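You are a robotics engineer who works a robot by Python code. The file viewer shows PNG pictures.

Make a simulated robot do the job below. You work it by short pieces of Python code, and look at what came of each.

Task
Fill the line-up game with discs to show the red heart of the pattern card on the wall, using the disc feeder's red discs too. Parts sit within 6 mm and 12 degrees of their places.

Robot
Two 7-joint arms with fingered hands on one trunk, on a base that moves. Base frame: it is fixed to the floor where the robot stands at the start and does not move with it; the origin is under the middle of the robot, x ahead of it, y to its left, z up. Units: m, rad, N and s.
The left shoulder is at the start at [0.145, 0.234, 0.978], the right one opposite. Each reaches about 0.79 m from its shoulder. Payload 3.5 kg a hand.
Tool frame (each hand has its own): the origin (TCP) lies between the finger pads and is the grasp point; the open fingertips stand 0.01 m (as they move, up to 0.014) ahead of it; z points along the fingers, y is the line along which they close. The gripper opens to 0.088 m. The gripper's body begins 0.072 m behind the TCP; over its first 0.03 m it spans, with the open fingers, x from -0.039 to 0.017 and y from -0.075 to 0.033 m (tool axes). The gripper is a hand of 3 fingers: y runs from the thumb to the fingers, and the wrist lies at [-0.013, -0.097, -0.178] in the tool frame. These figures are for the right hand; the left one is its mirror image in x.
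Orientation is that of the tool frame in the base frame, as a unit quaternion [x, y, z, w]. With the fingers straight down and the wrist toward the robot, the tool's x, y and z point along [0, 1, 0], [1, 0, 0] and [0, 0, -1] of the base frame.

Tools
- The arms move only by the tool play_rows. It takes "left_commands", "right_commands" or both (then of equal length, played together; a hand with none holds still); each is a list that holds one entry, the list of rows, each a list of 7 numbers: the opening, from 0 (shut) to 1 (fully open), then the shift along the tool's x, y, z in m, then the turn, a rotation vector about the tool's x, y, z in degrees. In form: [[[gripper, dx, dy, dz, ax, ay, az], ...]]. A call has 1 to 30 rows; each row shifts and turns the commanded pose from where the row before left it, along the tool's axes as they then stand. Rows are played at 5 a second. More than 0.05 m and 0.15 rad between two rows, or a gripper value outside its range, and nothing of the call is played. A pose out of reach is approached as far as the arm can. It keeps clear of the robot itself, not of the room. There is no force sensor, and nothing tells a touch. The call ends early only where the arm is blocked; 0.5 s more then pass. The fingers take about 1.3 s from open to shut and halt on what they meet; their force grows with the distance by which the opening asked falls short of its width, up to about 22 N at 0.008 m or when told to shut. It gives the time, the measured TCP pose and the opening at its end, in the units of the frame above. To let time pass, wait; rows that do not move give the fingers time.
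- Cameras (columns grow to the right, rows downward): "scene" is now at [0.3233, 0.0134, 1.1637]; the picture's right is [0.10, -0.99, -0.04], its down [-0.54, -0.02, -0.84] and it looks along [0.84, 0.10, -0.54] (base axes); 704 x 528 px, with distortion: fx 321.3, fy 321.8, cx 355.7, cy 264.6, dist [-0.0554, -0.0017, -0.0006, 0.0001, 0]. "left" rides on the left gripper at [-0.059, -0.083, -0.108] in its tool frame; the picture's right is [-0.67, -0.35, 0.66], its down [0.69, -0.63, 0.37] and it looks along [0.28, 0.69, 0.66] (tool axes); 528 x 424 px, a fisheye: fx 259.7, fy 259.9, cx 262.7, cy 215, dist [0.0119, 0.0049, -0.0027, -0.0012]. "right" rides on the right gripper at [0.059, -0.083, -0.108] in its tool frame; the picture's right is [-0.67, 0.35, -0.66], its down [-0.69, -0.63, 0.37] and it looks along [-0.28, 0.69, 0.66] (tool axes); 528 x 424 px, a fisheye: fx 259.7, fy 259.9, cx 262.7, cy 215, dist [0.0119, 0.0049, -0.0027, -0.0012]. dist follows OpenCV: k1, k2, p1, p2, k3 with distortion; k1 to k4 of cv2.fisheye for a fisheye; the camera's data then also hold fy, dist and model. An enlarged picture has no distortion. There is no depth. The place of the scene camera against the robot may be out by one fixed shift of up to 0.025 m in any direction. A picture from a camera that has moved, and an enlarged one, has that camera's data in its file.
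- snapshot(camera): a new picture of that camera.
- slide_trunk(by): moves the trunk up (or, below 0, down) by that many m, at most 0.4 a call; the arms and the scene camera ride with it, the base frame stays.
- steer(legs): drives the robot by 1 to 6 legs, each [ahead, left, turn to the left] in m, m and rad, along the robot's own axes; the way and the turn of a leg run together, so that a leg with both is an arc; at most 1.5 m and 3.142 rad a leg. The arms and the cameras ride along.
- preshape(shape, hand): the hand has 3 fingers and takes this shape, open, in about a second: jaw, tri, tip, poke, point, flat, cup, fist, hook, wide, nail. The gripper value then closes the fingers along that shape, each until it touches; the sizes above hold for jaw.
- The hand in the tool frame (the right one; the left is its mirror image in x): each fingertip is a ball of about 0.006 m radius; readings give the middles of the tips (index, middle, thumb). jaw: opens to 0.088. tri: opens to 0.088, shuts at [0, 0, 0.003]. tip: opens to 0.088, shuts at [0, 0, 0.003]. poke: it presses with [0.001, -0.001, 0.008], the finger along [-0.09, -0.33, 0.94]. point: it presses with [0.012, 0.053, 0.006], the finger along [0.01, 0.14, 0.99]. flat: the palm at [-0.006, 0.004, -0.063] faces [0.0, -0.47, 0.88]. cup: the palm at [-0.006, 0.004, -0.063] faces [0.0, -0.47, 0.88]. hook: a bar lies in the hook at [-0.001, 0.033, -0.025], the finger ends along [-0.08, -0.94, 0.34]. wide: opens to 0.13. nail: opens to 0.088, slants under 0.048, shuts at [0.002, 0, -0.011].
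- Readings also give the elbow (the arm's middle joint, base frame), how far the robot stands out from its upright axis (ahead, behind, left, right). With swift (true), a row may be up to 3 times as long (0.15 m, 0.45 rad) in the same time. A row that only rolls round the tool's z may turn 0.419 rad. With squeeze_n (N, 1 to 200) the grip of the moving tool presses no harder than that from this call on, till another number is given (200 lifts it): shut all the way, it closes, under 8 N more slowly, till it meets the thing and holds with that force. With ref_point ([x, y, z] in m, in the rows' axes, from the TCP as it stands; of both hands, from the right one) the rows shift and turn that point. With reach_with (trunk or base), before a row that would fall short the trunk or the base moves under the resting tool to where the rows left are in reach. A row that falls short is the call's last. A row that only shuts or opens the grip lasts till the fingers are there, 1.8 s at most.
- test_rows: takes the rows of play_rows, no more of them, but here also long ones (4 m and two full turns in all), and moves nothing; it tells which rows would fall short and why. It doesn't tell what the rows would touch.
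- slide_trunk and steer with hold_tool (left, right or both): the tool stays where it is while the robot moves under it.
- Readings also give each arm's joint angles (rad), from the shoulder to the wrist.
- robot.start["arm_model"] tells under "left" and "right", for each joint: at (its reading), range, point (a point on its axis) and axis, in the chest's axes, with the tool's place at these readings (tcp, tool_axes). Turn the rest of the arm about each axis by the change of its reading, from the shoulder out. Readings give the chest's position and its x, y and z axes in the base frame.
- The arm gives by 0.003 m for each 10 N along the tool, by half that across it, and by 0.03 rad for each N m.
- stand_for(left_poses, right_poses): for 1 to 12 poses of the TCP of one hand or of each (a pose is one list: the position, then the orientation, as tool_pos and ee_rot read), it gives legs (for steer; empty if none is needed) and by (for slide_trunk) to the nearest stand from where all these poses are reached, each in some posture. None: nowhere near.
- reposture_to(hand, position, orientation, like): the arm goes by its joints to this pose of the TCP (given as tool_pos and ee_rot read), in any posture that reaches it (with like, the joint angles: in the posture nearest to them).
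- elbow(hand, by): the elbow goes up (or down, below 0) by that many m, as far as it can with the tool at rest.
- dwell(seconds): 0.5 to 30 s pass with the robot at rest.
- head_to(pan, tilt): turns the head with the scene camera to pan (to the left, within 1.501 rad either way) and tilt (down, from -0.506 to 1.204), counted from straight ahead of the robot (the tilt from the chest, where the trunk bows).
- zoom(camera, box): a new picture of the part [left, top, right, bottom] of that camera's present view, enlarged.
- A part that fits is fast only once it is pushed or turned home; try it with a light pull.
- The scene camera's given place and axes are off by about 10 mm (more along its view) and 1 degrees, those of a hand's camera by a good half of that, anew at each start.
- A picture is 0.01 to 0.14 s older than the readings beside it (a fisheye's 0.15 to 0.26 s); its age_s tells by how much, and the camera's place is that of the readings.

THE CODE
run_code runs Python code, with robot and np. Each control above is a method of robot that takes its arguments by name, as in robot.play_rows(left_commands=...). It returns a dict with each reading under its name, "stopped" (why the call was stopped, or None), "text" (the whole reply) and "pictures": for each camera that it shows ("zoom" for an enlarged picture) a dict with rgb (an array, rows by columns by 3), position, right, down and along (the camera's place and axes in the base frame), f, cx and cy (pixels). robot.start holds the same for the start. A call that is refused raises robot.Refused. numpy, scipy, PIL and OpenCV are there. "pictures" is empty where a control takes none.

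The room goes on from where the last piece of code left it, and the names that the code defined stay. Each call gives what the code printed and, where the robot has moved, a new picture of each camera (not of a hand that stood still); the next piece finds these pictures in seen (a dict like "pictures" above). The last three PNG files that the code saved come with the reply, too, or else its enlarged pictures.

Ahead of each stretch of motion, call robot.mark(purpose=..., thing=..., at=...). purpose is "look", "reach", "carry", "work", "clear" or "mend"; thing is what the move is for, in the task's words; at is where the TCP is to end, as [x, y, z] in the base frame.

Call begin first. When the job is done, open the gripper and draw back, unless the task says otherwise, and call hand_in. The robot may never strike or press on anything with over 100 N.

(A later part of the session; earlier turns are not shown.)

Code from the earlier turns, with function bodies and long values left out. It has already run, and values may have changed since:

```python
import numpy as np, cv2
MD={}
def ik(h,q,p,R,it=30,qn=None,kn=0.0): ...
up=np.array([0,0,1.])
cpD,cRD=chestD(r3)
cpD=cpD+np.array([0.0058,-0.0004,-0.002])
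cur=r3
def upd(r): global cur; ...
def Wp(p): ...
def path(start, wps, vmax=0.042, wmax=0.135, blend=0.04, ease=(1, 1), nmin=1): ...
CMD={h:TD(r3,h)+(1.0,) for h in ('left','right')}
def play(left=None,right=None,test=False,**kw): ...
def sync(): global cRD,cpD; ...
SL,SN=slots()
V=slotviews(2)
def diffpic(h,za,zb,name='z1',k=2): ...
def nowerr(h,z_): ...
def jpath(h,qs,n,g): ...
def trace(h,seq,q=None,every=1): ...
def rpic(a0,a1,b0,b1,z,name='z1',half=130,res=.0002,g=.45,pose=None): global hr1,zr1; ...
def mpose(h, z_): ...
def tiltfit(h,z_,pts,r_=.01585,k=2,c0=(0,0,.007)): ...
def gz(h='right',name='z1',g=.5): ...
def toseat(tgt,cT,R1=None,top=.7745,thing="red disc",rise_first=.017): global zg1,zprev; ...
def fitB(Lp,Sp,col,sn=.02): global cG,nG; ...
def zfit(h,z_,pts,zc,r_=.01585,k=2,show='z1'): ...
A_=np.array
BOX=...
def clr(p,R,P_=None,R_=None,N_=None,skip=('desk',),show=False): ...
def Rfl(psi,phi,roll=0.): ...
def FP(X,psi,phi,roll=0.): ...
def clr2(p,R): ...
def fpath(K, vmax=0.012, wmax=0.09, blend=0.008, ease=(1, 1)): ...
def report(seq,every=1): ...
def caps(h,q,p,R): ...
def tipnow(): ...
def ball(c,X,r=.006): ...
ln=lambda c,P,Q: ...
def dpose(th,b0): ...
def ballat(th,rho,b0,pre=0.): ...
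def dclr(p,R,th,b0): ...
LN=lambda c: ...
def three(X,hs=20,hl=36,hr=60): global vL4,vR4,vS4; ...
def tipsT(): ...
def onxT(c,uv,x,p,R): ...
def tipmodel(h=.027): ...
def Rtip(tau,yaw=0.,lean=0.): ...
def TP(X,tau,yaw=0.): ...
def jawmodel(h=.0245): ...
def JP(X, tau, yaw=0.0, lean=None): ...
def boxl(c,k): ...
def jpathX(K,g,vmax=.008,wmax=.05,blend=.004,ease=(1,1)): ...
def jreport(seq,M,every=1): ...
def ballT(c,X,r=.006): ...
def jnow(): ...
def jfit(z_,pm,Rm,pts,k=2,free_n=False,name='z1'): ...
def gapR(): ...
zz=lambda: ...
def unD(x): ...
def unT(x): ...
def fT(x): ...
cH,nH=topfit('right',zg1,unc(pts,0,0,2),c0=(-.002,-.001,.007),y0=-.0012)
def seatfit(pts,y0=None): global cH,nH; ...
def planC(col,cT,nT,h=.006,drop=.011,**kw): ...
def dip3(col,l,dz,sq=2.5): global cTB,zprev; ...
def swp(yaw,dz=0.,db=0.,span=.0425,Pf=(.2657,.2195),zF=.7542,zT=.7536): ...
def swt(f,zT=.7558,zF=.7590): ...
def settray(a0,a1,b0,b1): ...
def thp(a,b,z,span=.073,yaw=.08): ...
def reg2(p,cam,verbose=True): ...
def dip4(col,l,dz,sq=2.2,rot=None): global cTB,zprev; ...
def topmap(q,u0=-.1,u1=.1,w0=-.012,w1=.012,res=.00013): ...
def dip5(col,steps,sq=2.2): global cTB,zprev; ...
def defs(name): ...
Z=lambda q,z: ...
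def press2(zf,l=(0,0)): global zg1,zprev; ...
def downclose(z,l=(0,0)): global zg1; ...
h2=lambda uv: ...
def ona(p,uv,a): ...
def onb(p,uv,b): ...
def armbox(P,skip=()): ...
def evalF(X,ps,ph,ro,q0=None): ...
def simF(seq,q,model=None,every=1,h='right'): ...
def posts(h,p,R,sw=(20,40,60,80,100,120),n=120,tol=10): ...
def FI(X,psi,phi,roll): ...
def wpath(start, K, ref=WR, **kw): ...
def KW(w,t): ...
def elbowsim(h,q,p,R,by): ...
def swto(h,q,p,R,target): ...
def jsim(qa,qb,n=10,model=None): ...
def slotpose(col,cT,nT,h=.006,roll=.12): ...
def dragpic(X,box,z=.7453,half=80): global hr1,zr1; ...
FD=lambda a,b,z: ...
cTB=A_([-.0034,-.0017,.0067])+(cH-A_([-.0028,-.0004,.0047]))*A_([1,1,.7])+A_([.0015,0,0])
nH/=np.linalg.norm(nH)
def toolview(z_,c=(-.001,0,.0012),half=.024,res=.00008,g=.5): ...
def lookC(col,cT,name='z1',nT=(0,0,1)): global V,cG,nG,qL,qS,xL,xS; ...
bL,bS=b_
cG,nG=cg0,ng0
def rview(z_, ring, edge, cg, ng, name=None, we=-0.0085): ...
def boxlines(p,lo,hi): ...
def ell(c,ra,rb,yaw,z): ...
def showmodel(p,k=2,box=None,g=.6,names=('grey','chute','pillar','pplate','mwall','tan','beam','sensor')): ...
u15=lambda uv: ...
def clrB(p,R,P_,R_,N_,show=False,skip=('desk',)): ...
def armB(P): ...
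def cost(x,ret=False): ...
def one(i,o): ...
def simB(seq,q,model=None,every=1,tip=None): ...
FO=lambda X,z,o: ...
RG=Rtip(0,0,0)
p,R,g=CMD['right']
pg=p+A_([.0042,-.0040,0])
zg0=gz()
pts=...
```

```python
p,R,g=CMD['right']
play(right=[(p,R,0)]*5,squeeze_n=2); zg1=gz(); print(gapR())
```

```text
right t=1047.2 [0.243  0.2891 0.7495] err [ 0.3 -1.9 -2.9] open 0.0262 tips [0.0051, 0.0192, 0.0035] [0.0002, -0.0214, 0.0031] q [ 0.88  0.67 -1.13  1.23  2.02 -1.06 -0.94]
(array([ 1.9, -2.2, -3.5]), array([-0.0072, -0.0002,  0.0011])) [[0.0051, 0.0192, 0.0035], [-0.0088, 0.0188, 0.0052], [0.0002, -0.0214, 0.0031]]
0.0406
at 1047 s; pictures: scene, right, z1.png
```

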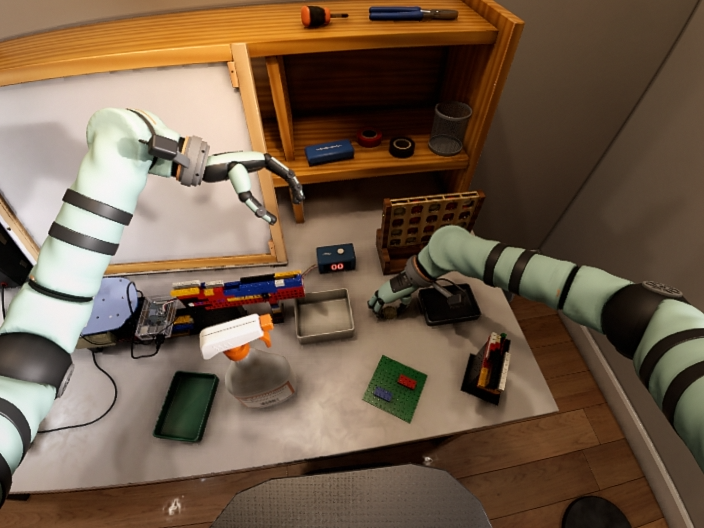

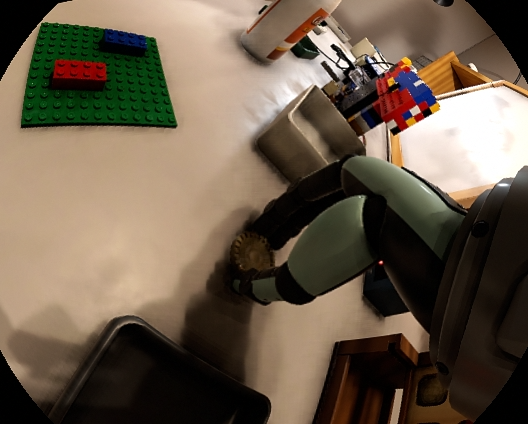

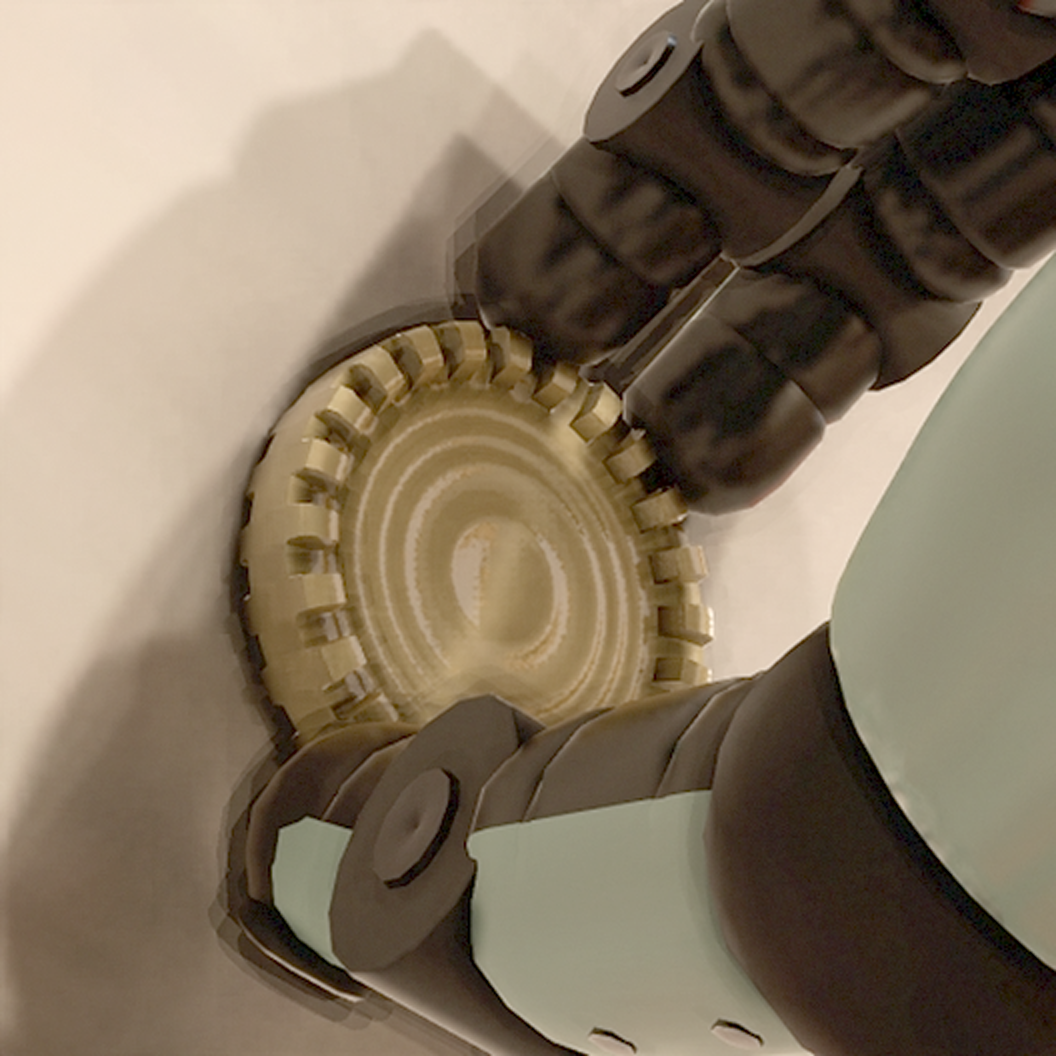

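```python
rpic(.19,.305,.165,.265,.7595,half=130,res=.00015)
```

```text
pose err [ 1.1 -2.  -3.2]
at 1047 s; pictures: z1.png
```

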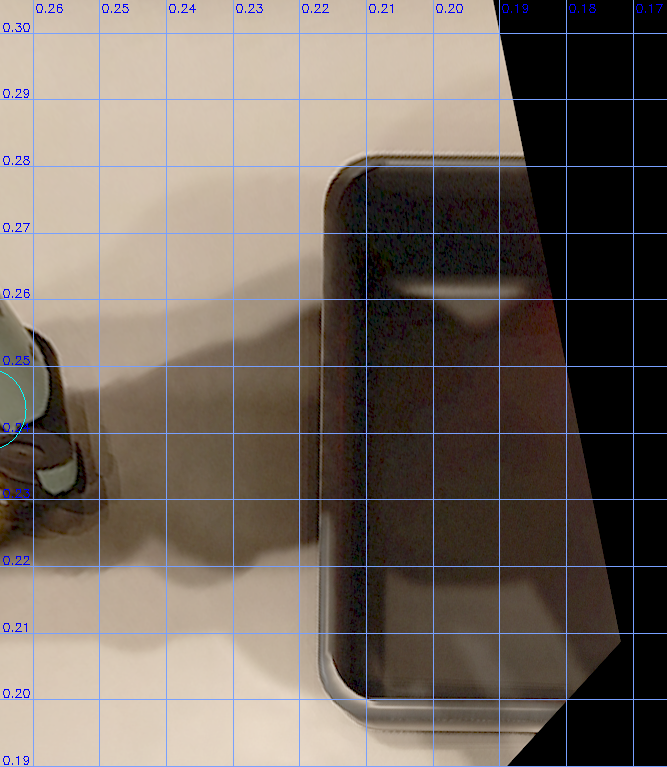

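```python
toseat((.2690,.2143),(0.,-.0008),R1=RG,top=.7780,thing="cream disc",rise_first=.016)
rpic(.225,.305,.165,.265,.7595,half=90,res=.00013); print(gapR(),cur['right_fingertips'])
```

```text
[[0.2427, 0.291, 0.7539], [0.2427, 0.291, 0.7564], [0.2438, 0.2877, 0.7607], [0.2459, 0.2817, 0.7688], [0.2482, 0.275, 0.7754], [0.2514, 0.2658, 0.7767], [0.2548, 0.2561, 0.777], [0.2581, 0.2464, 0.7772], [0.2615, 0.2367, 0.7775], [0.2649, 0.2271, 0.7777], [0.2679, 0.2183, 0.7779], [0.269, 0.2151, 0.778]]
right 12 rows lego 0.051 margin 0.66 dq 0.03 err 0.0002 [ 0.89  0.76 -1.05  1.13  2.2  -1.22 -1.08] elbow [0.03 0.03 1.06]
right t=1050.1 [0.2707 0.2122 0.7749] err [ 1.7 -2.9 -3.1] open 0.0272 tips [0.0051, 0.0192, 0.0035] [0.0008, -0.0209, 0.0023] q [ 0.9   0.75 -1.03  1.11  2.19 -1.24 -1.08]
pose err [ 2.4 -2.8 -4.1]
0.0401 [[0.0051, 0.0192, 0.0035], [-0.0088, 0.0188, 0.0052], [0.0008, -0.0209, 0.0023]]
at 1050 s; pictures: scene, right, z2.png, z1.png
```

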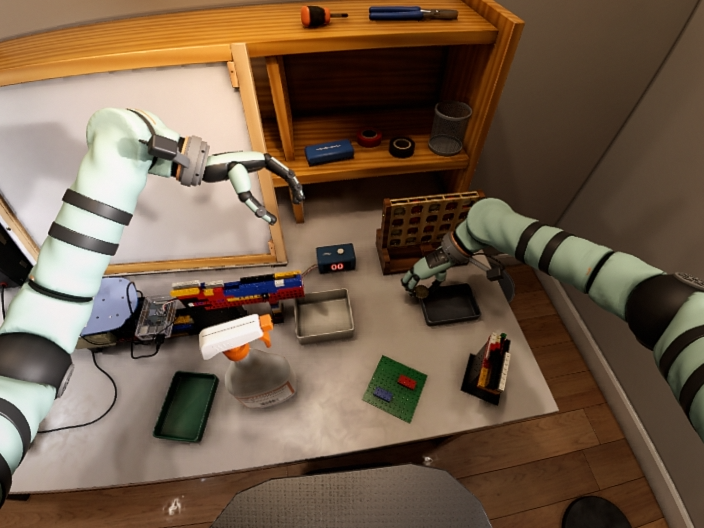

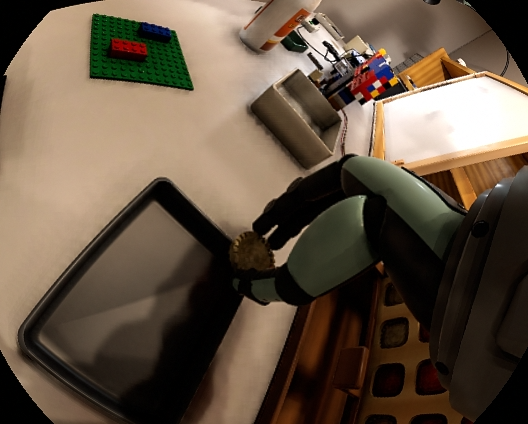

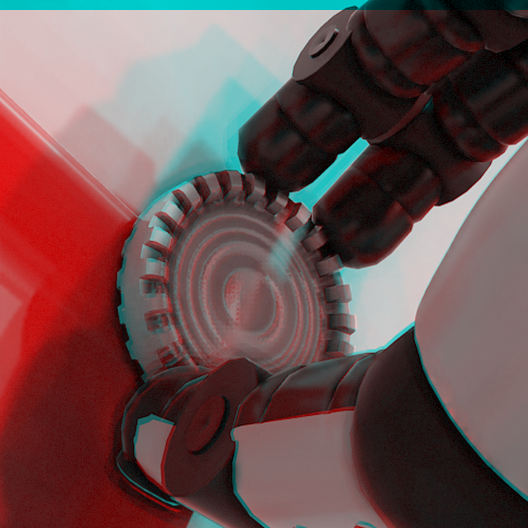

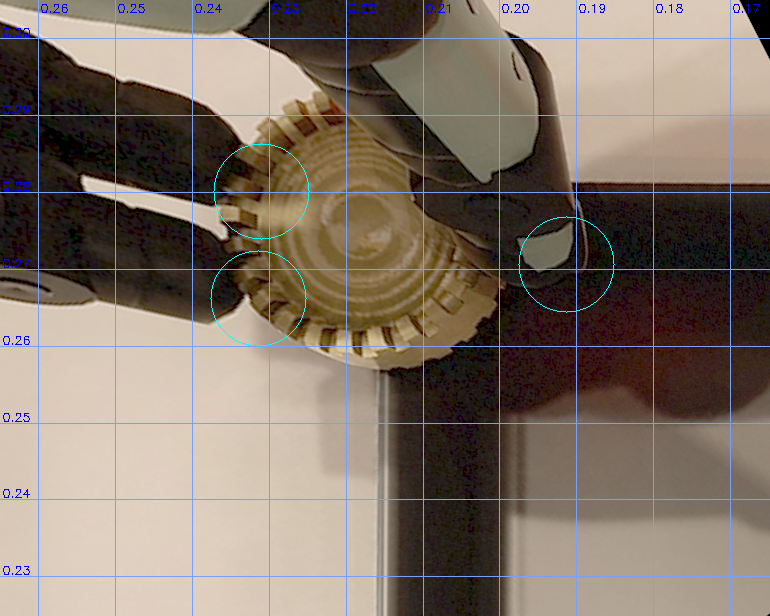

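```python
p,R,_=CMD['right']; zprev=zg1; p=p+A_([-.0005,0,0])
play(right=[(Z(p,z_),R,0) for z_ in (.7747,.7724,.7709,.7697,.7691,.7691,.7691)],squeeze_n=2); zg1=gz(); diffpic('right',zprev,zg1,'z2',k=1); print(gapR(),mpose('right',zg1)[0])
```

```text
right t=1051.6 [0.2718 0.2116 0.7652] err [ 3.3 -3.5 -3.9] open 0.0271 tips [0.0052, 0.0188, 0.0046] [0.0004, -0.0195, 0.002] q [ 0.89  0.74 -1.03  1.08  2.18 -1.23 -1.1 ]
(array([ 2.4, -3.1, -3.8]), array([-0.0082, -0.0001,  0.0016])) [[0.0052, 0.0188, 0.0046], [-0.0095, 0.0188, 0.0027], [0.0004, -0.0195, 0.002]]
0.0383 [0.2714 0.2118 0.7653]
at 1052 s; pictures: scene, right, z1.png, z2.png
```

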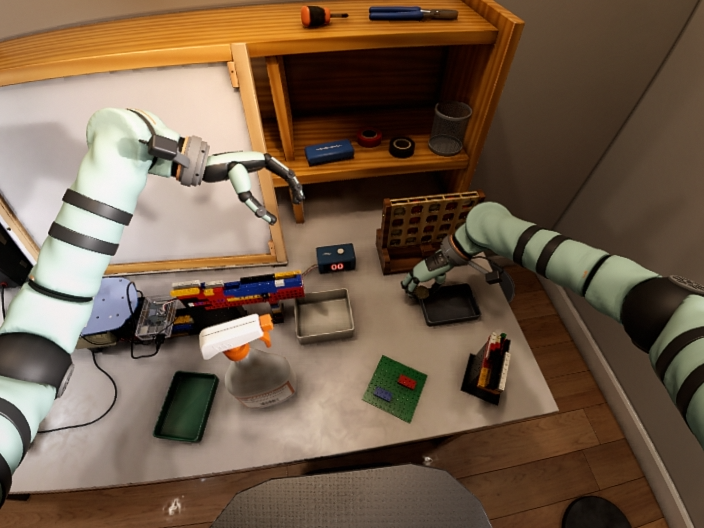

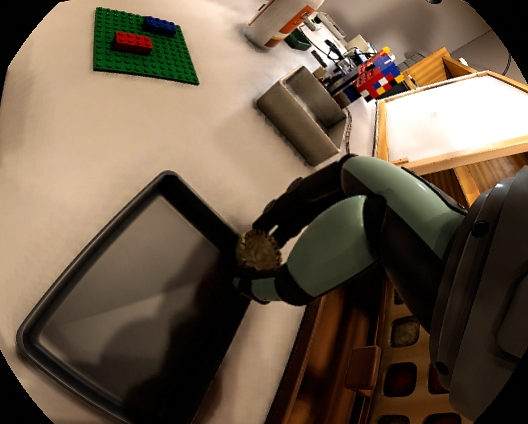

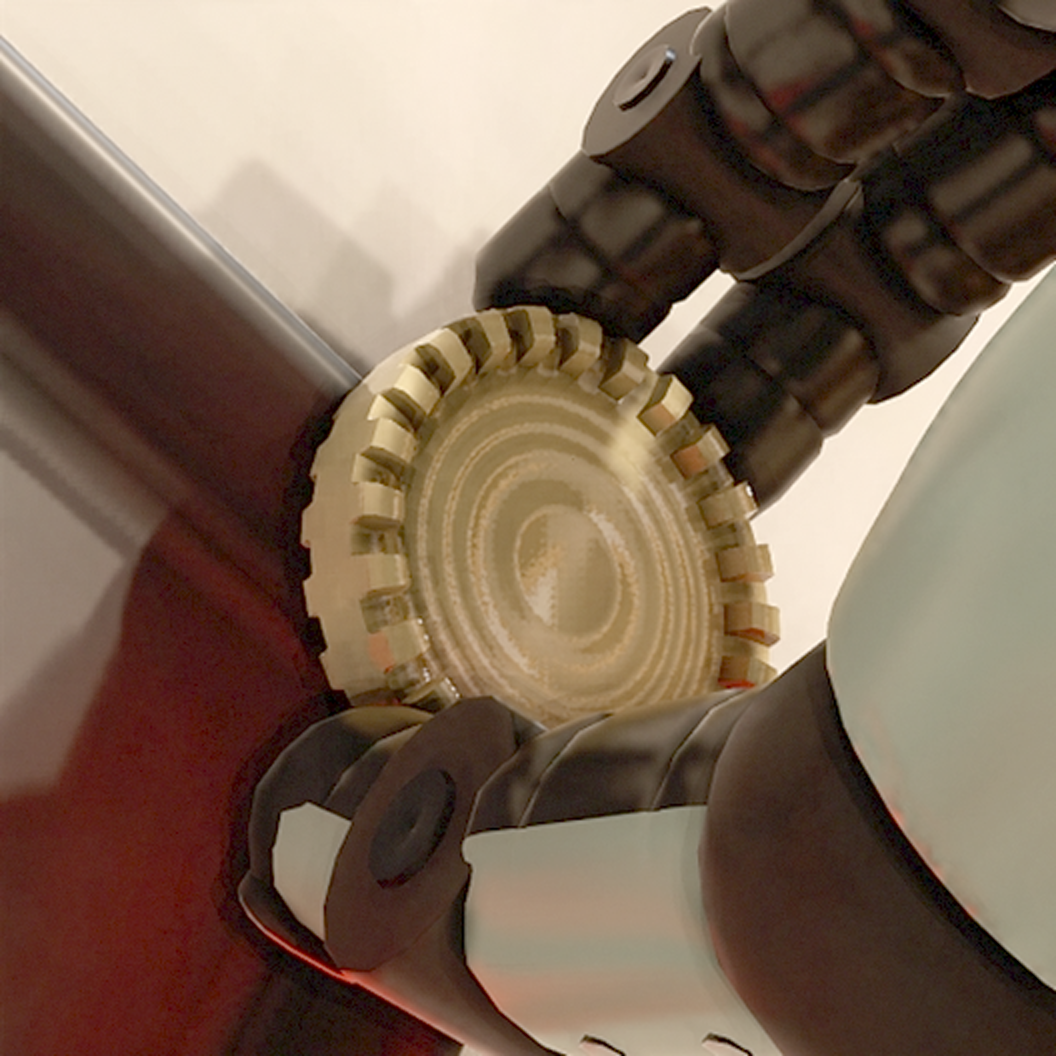

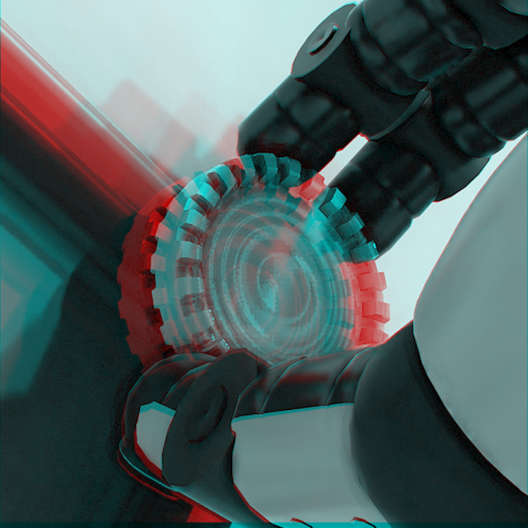

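```python
pts=[(354,555),(354,485),(370,418),(395,377),(420,345),(455,321),(495,308),(545,308),(595,319),(645,352),(685,388),(722,438),(753,492),(772,550),(780,615),(775,675),(365,625),(392,682)]
seatfit(pts,-.0003); print(cH,nH); cH1,nH1=cH.copy(),nH.copy(); seatfit(pts,-.0015); seatfit(pts,.0005)
for zc_ in (.7624+.0013,.7614+.0013): zfit('right',zg1,pts,zc_,show=None)
cT,nT=tiltfit('right',zg1,pts,c0=(0,0,.004)); seatfit(pts,-.0003)
```

```text
circle through balls [-2.15  0.27 19.93]
disc in tool [-0.74 -0.28  2.21] [ 0.023 -0.035 -0.999] r 15.86 rms 0.61
ball heights over top [-5.8 -4.3 -2. ] radii [19.9 21.  19.2]
[-0.0007 -0.0003  0.0022] [ 0.0231 -0.0352 -0.9991]
circle through balls [-2.15  0.27 19.93]
disc in tool [-0.04 -1.45  0.87] [ 0.017 -0.032 -0.999] r 15.76 rms 0.65
ball heights over top [-7.2 -5.5 -3.4] radii [20.8 22.3 18.1]
circle through balls [-2.15  0.27 19.93]
disc in tool [-1.2   0.49  3.09] [ 0.027 -0.038 -0.999] r 15.92 rms 0.61
ball heights over top [-4.9 -3.4 -1. ] radii [19.3 20.1 20. ]
fixed-depth fit [-0.95  0.41  2.87] rms 2.95 desk [0.2723 0.2122 0.7624]
fixed-depth fit [-1.38  1.35  3.87] rms 3.62 desk [0.2728 0.2131 0.7614]
level fit [ 0.82 -3.29 -1.09] rms 1.07 desk [0.271  0.2083 0.7663]
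circle through balls [-2.15  0.27 19.93]
disc in tool [-0.74 -0.28  2.21] [ 0.023 -0.035 -0.999] r 15.86 rms 0.61
ball heights over top [-5.8 -4.3 -2. ] radii [19.9 21.  19.2]
at 1052 s; pictures: z1.png
```

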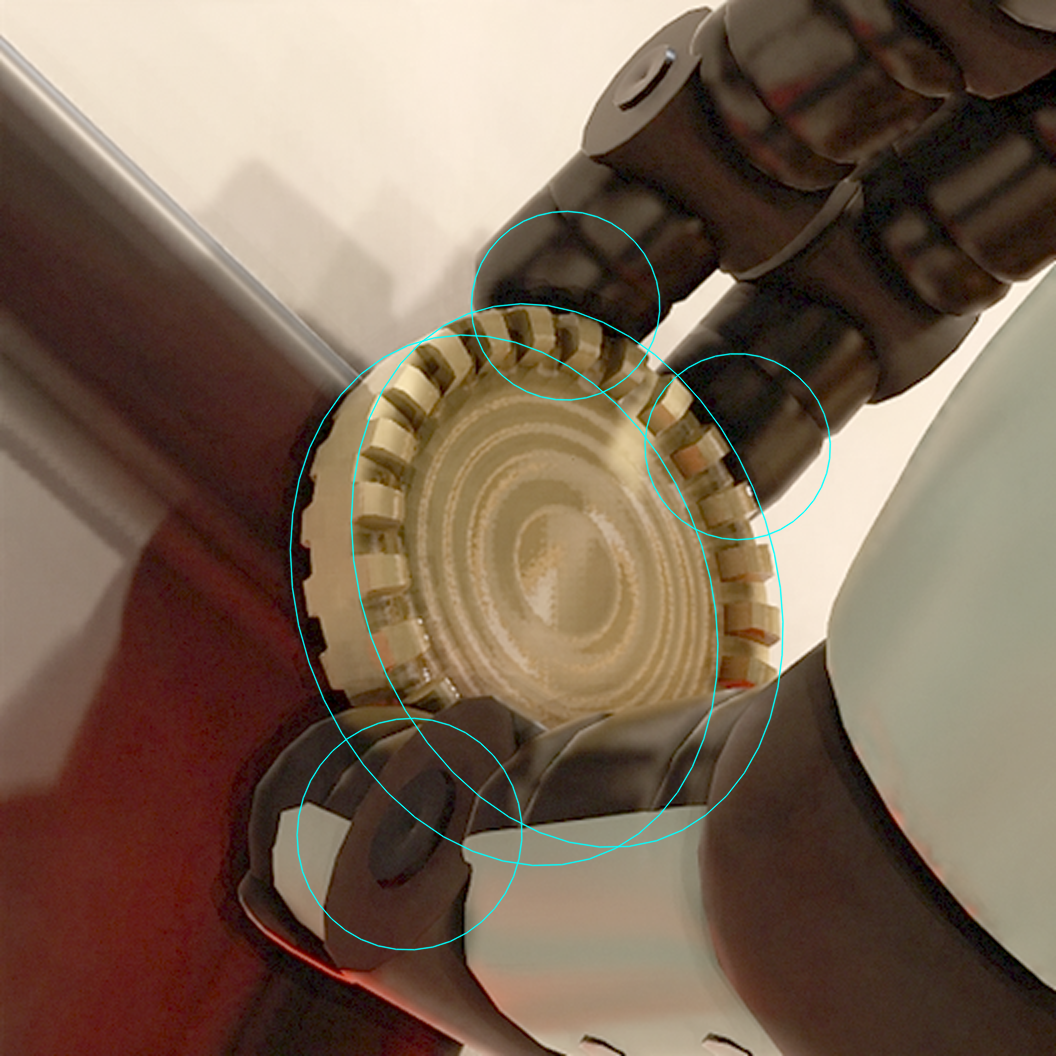

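```python
print('SN',SN,'nG',nG,'cG',cG,'cTB',cTB, 'level n',mpose('right',zg1)[1].T@up)
Rc3=A_([[.0295,-.0109,.9995],[.12,.9928,.0073],[-.9923,.1197,.0305]]); print('col3 nH',-Rc3.T@SN)
print({k:BOX[k] for k in BOX})
```

```text
SN [ 1.     -0.0028  0.    ] nG [-0.0018  1.      0.0005] cG [ 0.0007 -0.0024  0.012 ] cTB [-0.0025 -0.0022  0.0054] level n [ 0.0002 -0.0082 -1.    ]
col3 nH [-0.0292  0.0136 -0.9995]
{'desk': ((-0.1, 0, 0.7), (0.7, 1.4, 0.7395)), 'lip': ((0.345, 0.0815, 0.74), (0.349, 0.268, 0.754)), 'rlip': ((0.4405, 0.0815, 0.74), (0.4445, 0.268, 0.754)), 'cheekR': ((0.345, 0.0705, 0.74), (0.4445, 0.0815, 0.7925)), 'cheekL': ((0.345, 0.268, 0.74), (0.4445, 0.279, 0.7925)), 'slider': ((0.381, 0.07, 0.785), (0.41, 0.28, 0.791)), 'frame': ((0.387, 0.07, 0.791), (0.404, 0.28, 0.922)), 'postR': ((0.382, 0.0705, 0.79), (0.408, 0.082, 0.927)), 'postL': ((0.382, 0.267, 0.79), (0.408, 0.279, 0.927)), 'stem': ((0.354, 0.161, 0.785), (0.381, 0.189, 0.791)), 'tab': ((0.353, 0.161, 0.785), (0.358, 0.189, 0.803)), 'counter': ((0.377, 0.342, 0.74), (0.426, 0.428, 0.777)), 'tfar': ((0.2765, 0.1043, 0.74), (0.28, 0.223, 0.7595)), 'tnear': ((0.1968, 0.1043, 0.74), (0.2003, 0.223, 0.7595)), 'tleft': ((0.1968, 0.2195, 0.74), (0.28, 0.223, 0.7595)), 'tright': ((0.1968, 0.1043, 0.74), (0.28, 0.1078, 0.7595)), 'zero': ((0.398, 0.366, 0.77), (0.412, 0.38, 0.784)), 'shelf': ((0.545, 0.03, 0.87), (0.75, 1.2, 0.897)), 'divider': ((0.545, 0.455, 0.74), (0.75, 0.475, 1.15)), 'grey': ((0.199, 0.3705, 0.74), (0.298, 0.489, 0.781)), 'chute': ((0.262, 0.459, 0.825), (0.288, 0.71, 0.892)), 'pillar': ((0.264, 0.52, 0.74), (0.296, 0.538, 0.827)), 'pplate': ((0.255, 0.52, 0.74), (0.302, 0.545, 0.745)), 'mwall': ((0.264, 0.597, 0.74), (0.3, 0.71, 0.827)), 'mplate': ((0.235, 0.597, 0.74), (0.3,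 0.71, 0.745)), 'tan': ((0.218, 0.598, 0.74), (0.236, 0.615, 0.775)), 'beam': ((0.186, 0.602, 0.77), (0.232, 0.621, 0.785)), 'yel': ((0.234, 0.613, 0.74), (0.262, 0.631, 0.775)), 'sensor': ((0.253, 0.518, 0.824), (0.263, 0.538, 0.856))}
at 1052 s; pictures: none, as the robot has not moved
```

```python
cH=A_([-.0011,.0003,.0029]); nH=A_([-.02,-.012,-1.]); nH/=np.linalg.norm(nH)
cTB=A_([-.0034,-.0017,.0067])+(cH-A_([-.0028,-.0004,.0047]))*A_([1,1,.7])+A_([.0015,0,0])+A_([0,-.0022,.0013]); print(cTB)
pi_,Ri=slotpose(5,cTB,nH,h=.0065,roll=-.015); p,R,_=CMD['right']; sync(); qc=A_(cur['right_joint angles'])
pa=p+up*.026; pv=pi_+A_([-.018,0,.010])
qa=ik('right',qc,cRD.T@(pa-cpD),cRD.T@R)[0]
JM=jawmodel(.021)
for sw in (70,80,90,100):
    qb=swto('right',A_([.82,1.01,-1.24,1.44,.99,.68,-1.6]),pv,Ri,sw); print('sw',sw,np.round(qb,2))
    sq=jpath('right',[qa,(qa+qb)/2,qb],24,0); K=[(pa,R,0)]+[(pa+(pv-pa)*t+A_([-.010,0,.010])*np.sin(np.pi*t),s_[1],0) for t,s_ in zip(np.linspace(0,1,25)[1:],sq)]+[(pi_+up*.011,Ri,0),(pi_,Ri,0)]
    s0=[(p+up*.002,R,0),(p+up*.006,R,0)]; seq=s0+path(s0[-1],K,vmax=.016,wmax=.078,blend=.009,ease=(.6,1)); print(len(seq)); q=simF(seq,qc,model=JM,every=3 if sw==90 else 0); trace('right',seq,None,0)
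print(MD['right']['rng']); print(pi_,Ri)
```

```text
[-0.0002 -0.0032  0.0067]
sw 70 [ 0.42  0.94 -0.51  1.46 -0.27  0.47 -0.59]
31
right 31 rows lego 0.028 margin 0.61 dq 0.15 err 0.0002 [ 0.45  0.84 -0.44  1.35 -0.49  0.54 -0.49] elbow [-0.07 -0.02  1.01]
sw 80 [ 0.5   1.03 -0.69  1.46  0.14  0.47 -0.9 ]
30
right 30 rows lego 0.039 margin 0.62 dq 0.15 err 0.0002 [ 0.49  0.9  -0.55  1.35 -0.25  0.52 -0.64] elbow [-0.07 -0.03  1.03]
sw 90 [ 0.6   1.11 -0.89  1.47  0.48  0.53 -1.17]
29
0 tip [0.277 0.304 0.788] [ 0.88  0.75 -1.03  1.12  2.18 -1.22 -1.08] dq 0.04 e 0.0002 elb [0.03 0.03 1.05] arm 0.059 frame lego 0.051 hand 5.0
3 tip [0.279 0.303 0.813] [ 0.9   0.82 -1.03  1.24  2.16 -1.2  -1.  ] dq 0.07 e 0.0000 elb [0.03 0.01 1.07] arm 0.064 frame lego 0.060 hand 28.6
6 tip [0.296 0.288 0.834] [ 0.87  0.96 -1.05  1.5   1.86 -0.95 -0.83] dq 0.11 e 0.0000 elb [ 0.01 -0.02  1.09] arm 0.091 frame lego 0.057 hand 50.1
9 tip [0.311 0.272 0.856] [ 0.84  1.06 -1.04  1.69  1.47 -0.77 -0.6 ] dq 0.14 e 0.0000 elb [-0.01 -0.04  1.1 ] arm 0.117 frame lego 0.054 hand 59.2
12 tip [0.324 0.257 0.879] [ 0.74  1.1  -0.96  1.82  1.06 -0.69 -0.4 ] dq 0.13 e 0.0000 elb [-0.04 -0.05  1.09] arm 0.138 frame lego 0.049 hand 60.5
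15 tip [0.335 0.243 0.902] [ 0.59  1.09 -0.82  1.87  0.71 -0.61 -0.34] dq 0.11 e 0.0000 elb [-0.06 -0.06  1.08] arm 0.149 postR lego 0.045 hand 51.3
18 tip [0.343 0.229 0.922] [ 0.47  1.06 -0.69  1.85  0.43 -0.42 -0.41] dq 0.09 e 0.0000 elb [-0.08 -0.06  1.05] arm 0.147 postR lego 0.049 hand 38.7
21 tip [0.35  0.216 0.94 ] [ 0.4   1.02 -0.61  1.75  0.21 -0.12 -0.55] dq 0.11 e 0.0000 elb [-0.1  -0.05  1.04] arm 0.136 postR lego 0.062 hand 29.0
24 tip [0.354 0.201 0.955] [ 0.42  1.   -0.59  1.57  0.05  0.26 -0.71] dq 0.14 e 0.0000 elb [-0.09 -0.05  1.04] arm 0.118 postR lego 0.096 hand 21.0
27 tip [0.373 0.193 0.956] [ 0.53  0.96 -0.65  1.37 -0.04  0.5  -0.77] dq 0.05 e 0.0000 elb [-0.06 -0.04  1.04] arm 0.091 postR lego 0.114 hand 14.4
28 tip [0.373 0.193 0.951] [ 0.53  0.95 -0.65  1.35 -0.05  0.51 -0.78] dq 0.02 e 0.0001 elb [-0.06 -0.04  1.04] arm 0.090 postR lego 0.111 hand 9.2
right 29 rows lego 0.045 margin 0.64 dq 0.14 err 0.0002 [ 0.53  0.95 -0.65  1.35 -0.05  0.51 -0.78] elbow [-0.06 -0.04  1.04]
sw 100 [ 0.74  1.18 -1.12  1.47  0.73  0.63 -1.38]
29
right 29 rows lego 0.048 margin 0.66 dq 0.14 err 0.0002 [ 0.56  0.99 -0.73  1.35  0.1   0.52 -0.9 ] elbow [-0.06 -0.04  1.05]
[[-1.1519  2.9671]
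 [-0.4014  2.5656]
 [-2.5656  2.5656]
 [ 0.0349  2.5133]
 [-2.8623  2.8623]
 [-2.8623  2.8623]
 [-3.002   3.002 ]]
[0.3883 0.1041 0.9439] [[ 0.02    0.0148  0.9997]
 [-0.0153  0.9998 -0.0144]
 [-0.9997 -0.015   0.0202]]
at 1052 s; pictures: none, as the robot has not moved
```

```python
qb=swto('right',A_([.82,1.01,-1.24,1.44,.99,.68,-1.6]),pv,Ri,92)
sq=jpath('right',[qa,(qa+qb)/2,qb],24,0); K=[(pa,R,0)]+[(pa+(pv-pa)*t+A_([-.010,0,.010])*np.sin(np.pi*t),s_[1],0) for t,s_ in zip(np.linspace(0,1,25)[1:],sq)]+[(pi_+up*.011,Ri,0),(pi_,Ri,0)]
seq=s0+path(s0[-1],K,vmax=.016,wmax=.078,blend=.009,ease=(.6,1)); assert len(seq)<=30; q=simF(seq,qc,model=JM,every=0); print(len(seq),np.round([s_[0] for s_ in seq[:5]],4),np.round([s_[0] for s_ in seq[-5:]],4))
robot.mark(purpose="carry", thing="cream disc to column 5", at=Wp(pi_-up*.009))
zseat=zg1; zprev=zg1; play(right=seq,squeeze_n=2.2); upd(robot.dwell(seconds=.5))
lookC(5,cTB,nT=-nH); diffpic('right',zprev,V['R'],'z2',k=1); print(cur['right_fingertips'],nowerr('right',V['R']))
```

```text
29 [[0.2685 0.2151 0.7711]
 [0.2685 0.2151 0.7751]
 [0.2685 0.2151 0.7836]
 [0.2695 0.2135 0.797 ]
 [0.2724 0.2089 0.8057]] [[0.362  0.111  0.946 ]
 [0.3682 0.1061 0.9516]
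 [0.3798 0.1041 0.9544]
 [0.3883 0.1041 0.9491]
 [0.3883 0.1041 0.9439]]
right t=1058.5 [0.3906 0.1041 0.9418] err [ 2.2  0.1 -2.1] open 0.0272 tips [0.0053, 0.0184, 0.003] [0.0004, -0.0195, 0.002] q [ 0.56  0.96 -0.7   1.32  0.02  0.54 -0.84]
S [ 0.2   0.04 -3.11 -0.31] score 131
by pose: u 0.79 w 2.95 h 4.47 [-0.004  1.     0.003]
[[0.0053, 0.0184, 0.003], [-0.0095, 0.0188, 0.0027], [0.0004, -0.0195, 0.002]] (array([ 3.6, -1.7, -2. ]), array([-0.0021, -0.0045,  0.0035]))
at 1059 s; pictures: scene, right, z1.png, z3.png, z2.png
```

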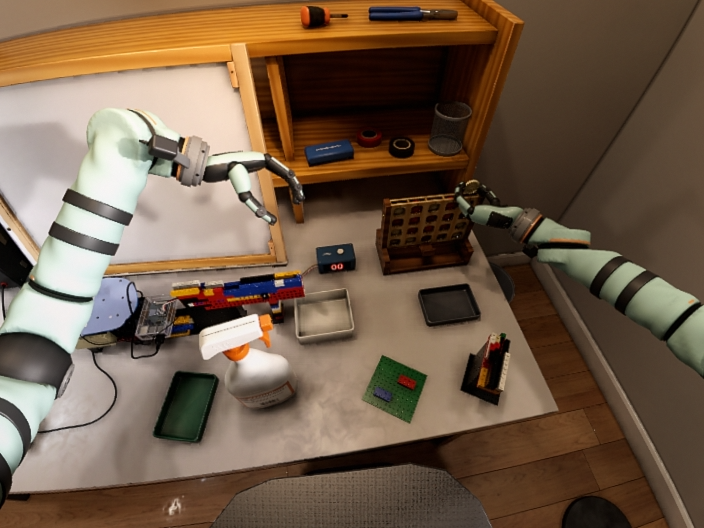

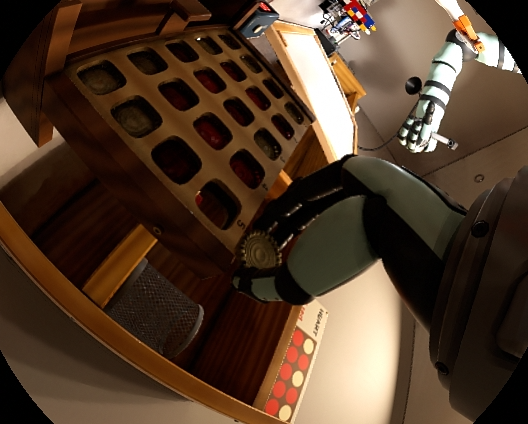

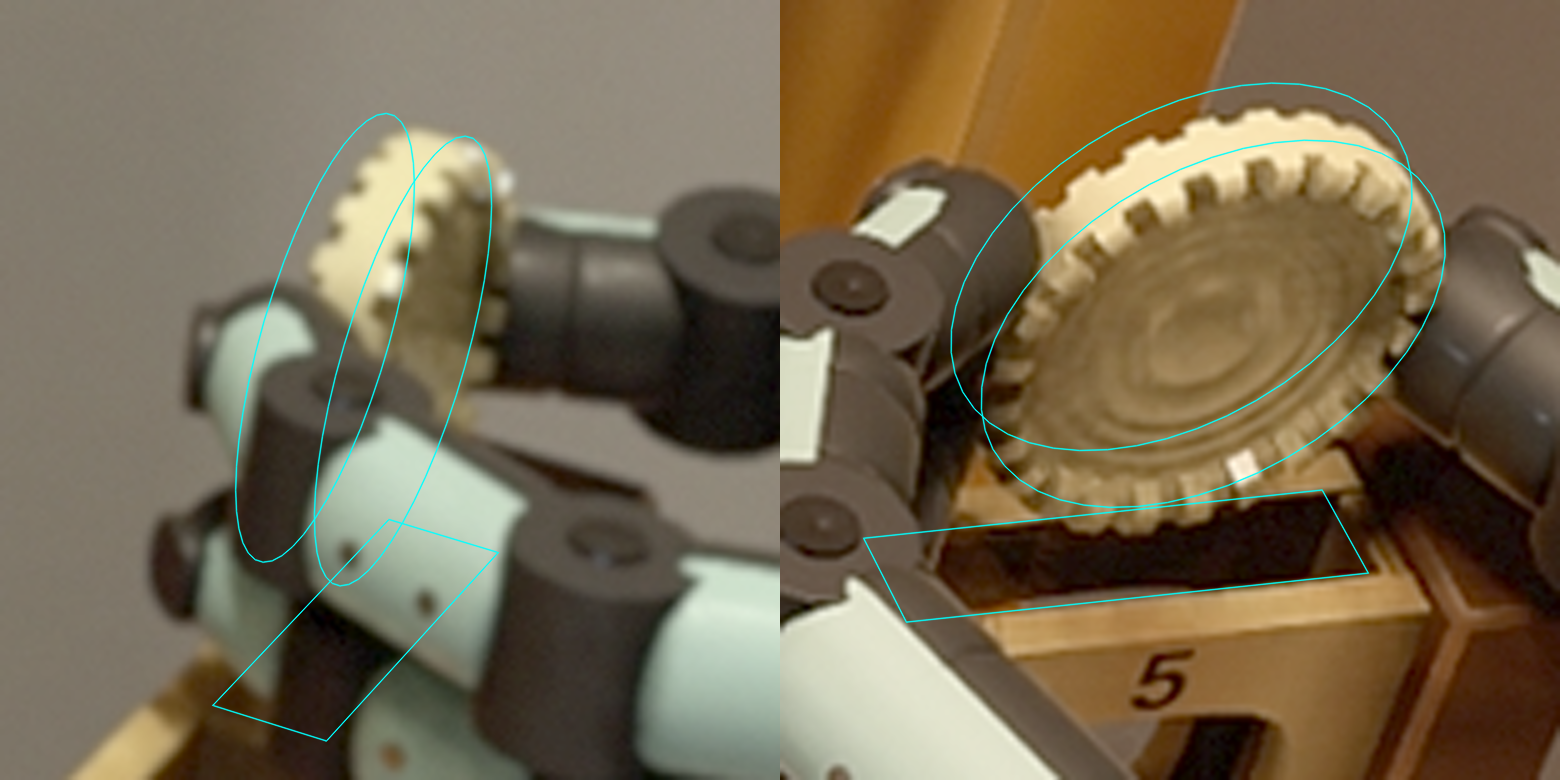

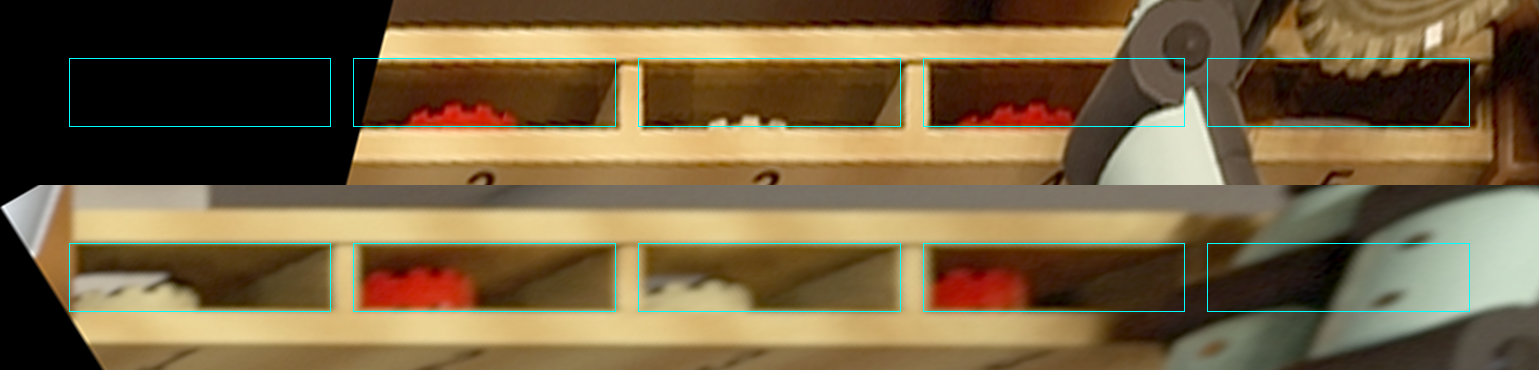

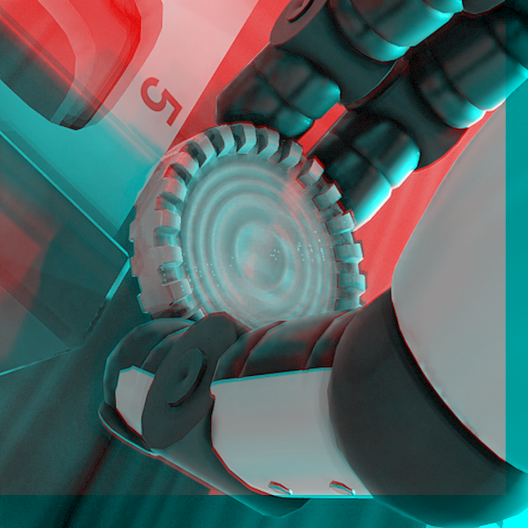

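```python
Lp=[(310,268),(322,228),(335,200),(355,168),(385,135),(410,126),(450,132),(485,148),(510,172),(517,205),(513,250),(505,320),(495,378)]
Sp=[(1035,212),(1068,180),(1125,145),(1185,122),(1245,110),(1300,110),(1350,122),(1395,152),(1425,195),(1442,245),(1435,295),(1412,350),(1385,395),(1340,445),(1290,483),(1240,510),(1190,527),(1135,536),(1080,530),(1030,508),(997,470),(982,420),(990,370)]
cg0,ng0=cG.copy(),nG.copy(); b_=(bL,bS)
fitB(Lp,Sp,5,sn=.1); bL,bS=b_; cG,nG=cg0,ng0
fitB(Lp,Sp,5,sn=.015)
```

```text
LS: u 0.09 w 0.48 n [-0.016  0.999 -0.042] foot w -0.19 h 4.47 pad [ 0.12 -0.73] rms 1.23
LS: u 0.23 w 0.71 n [-0.006  1.    -0.021] foot w 0.37 h 4.28 pad [ 0.28 -0.49] rms 1.32
at 1059 s; pictures: z1.png
```

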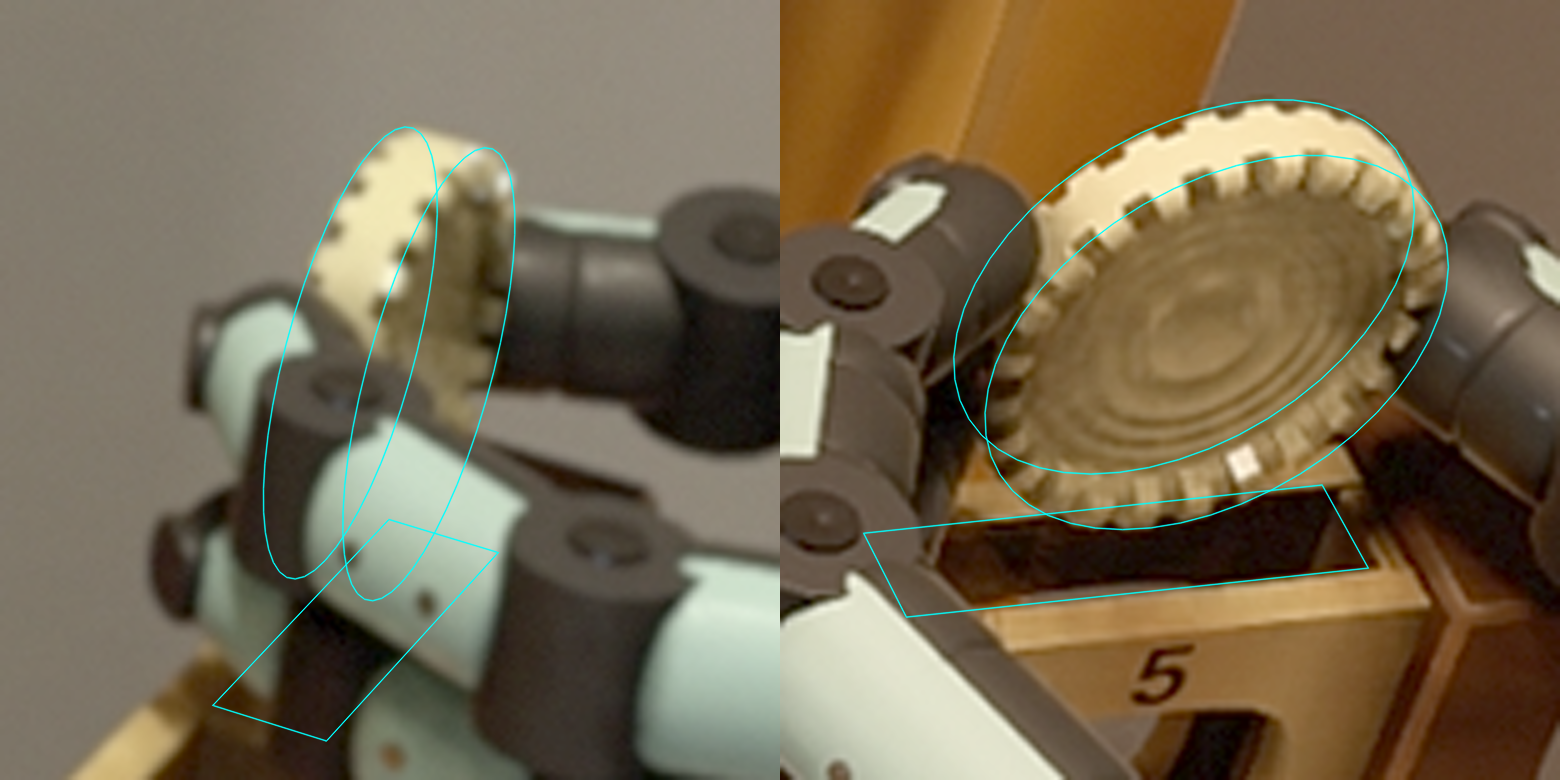

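```python
robot.mark(purpose="carry", thing="cream disc into the mouth of column 5", at=Wp(CMD['right'][0]-up*.0075))
dip5(5,[(-.3,0,-1.0),(-.5,0,-2.4),(-.5,0,-3.5)])
```

```text
right t=1060.0 [0.3887 0.1026 0.9392] err [ 0.9 -1.4 -1.2] open 0.0272 tips [0.0053, 0.0184, 0.003] [0.0004, -0.0195, 0.002] q [ 0.56  0.96 -0.7   1.32  0.01  0.54 -0.85]
S [ 0.18  0.09 -1.7  -0.41] score 117
by pose: u 1.03 w -1.40 h 1.09 [-0.003  1.     0.005]
[[0.0053, 0.0184, 0.003], [-0.0095, 0.0188, 0.0027], [0.0004, -0.0195, 0.002]] (array([ 1.8, -1.8, -2.3]), array([-0.0025, -0.0047,  0.004 ]))
at 1060 s; pictures: scene, right, z1.png, z3.png, z2.png
```

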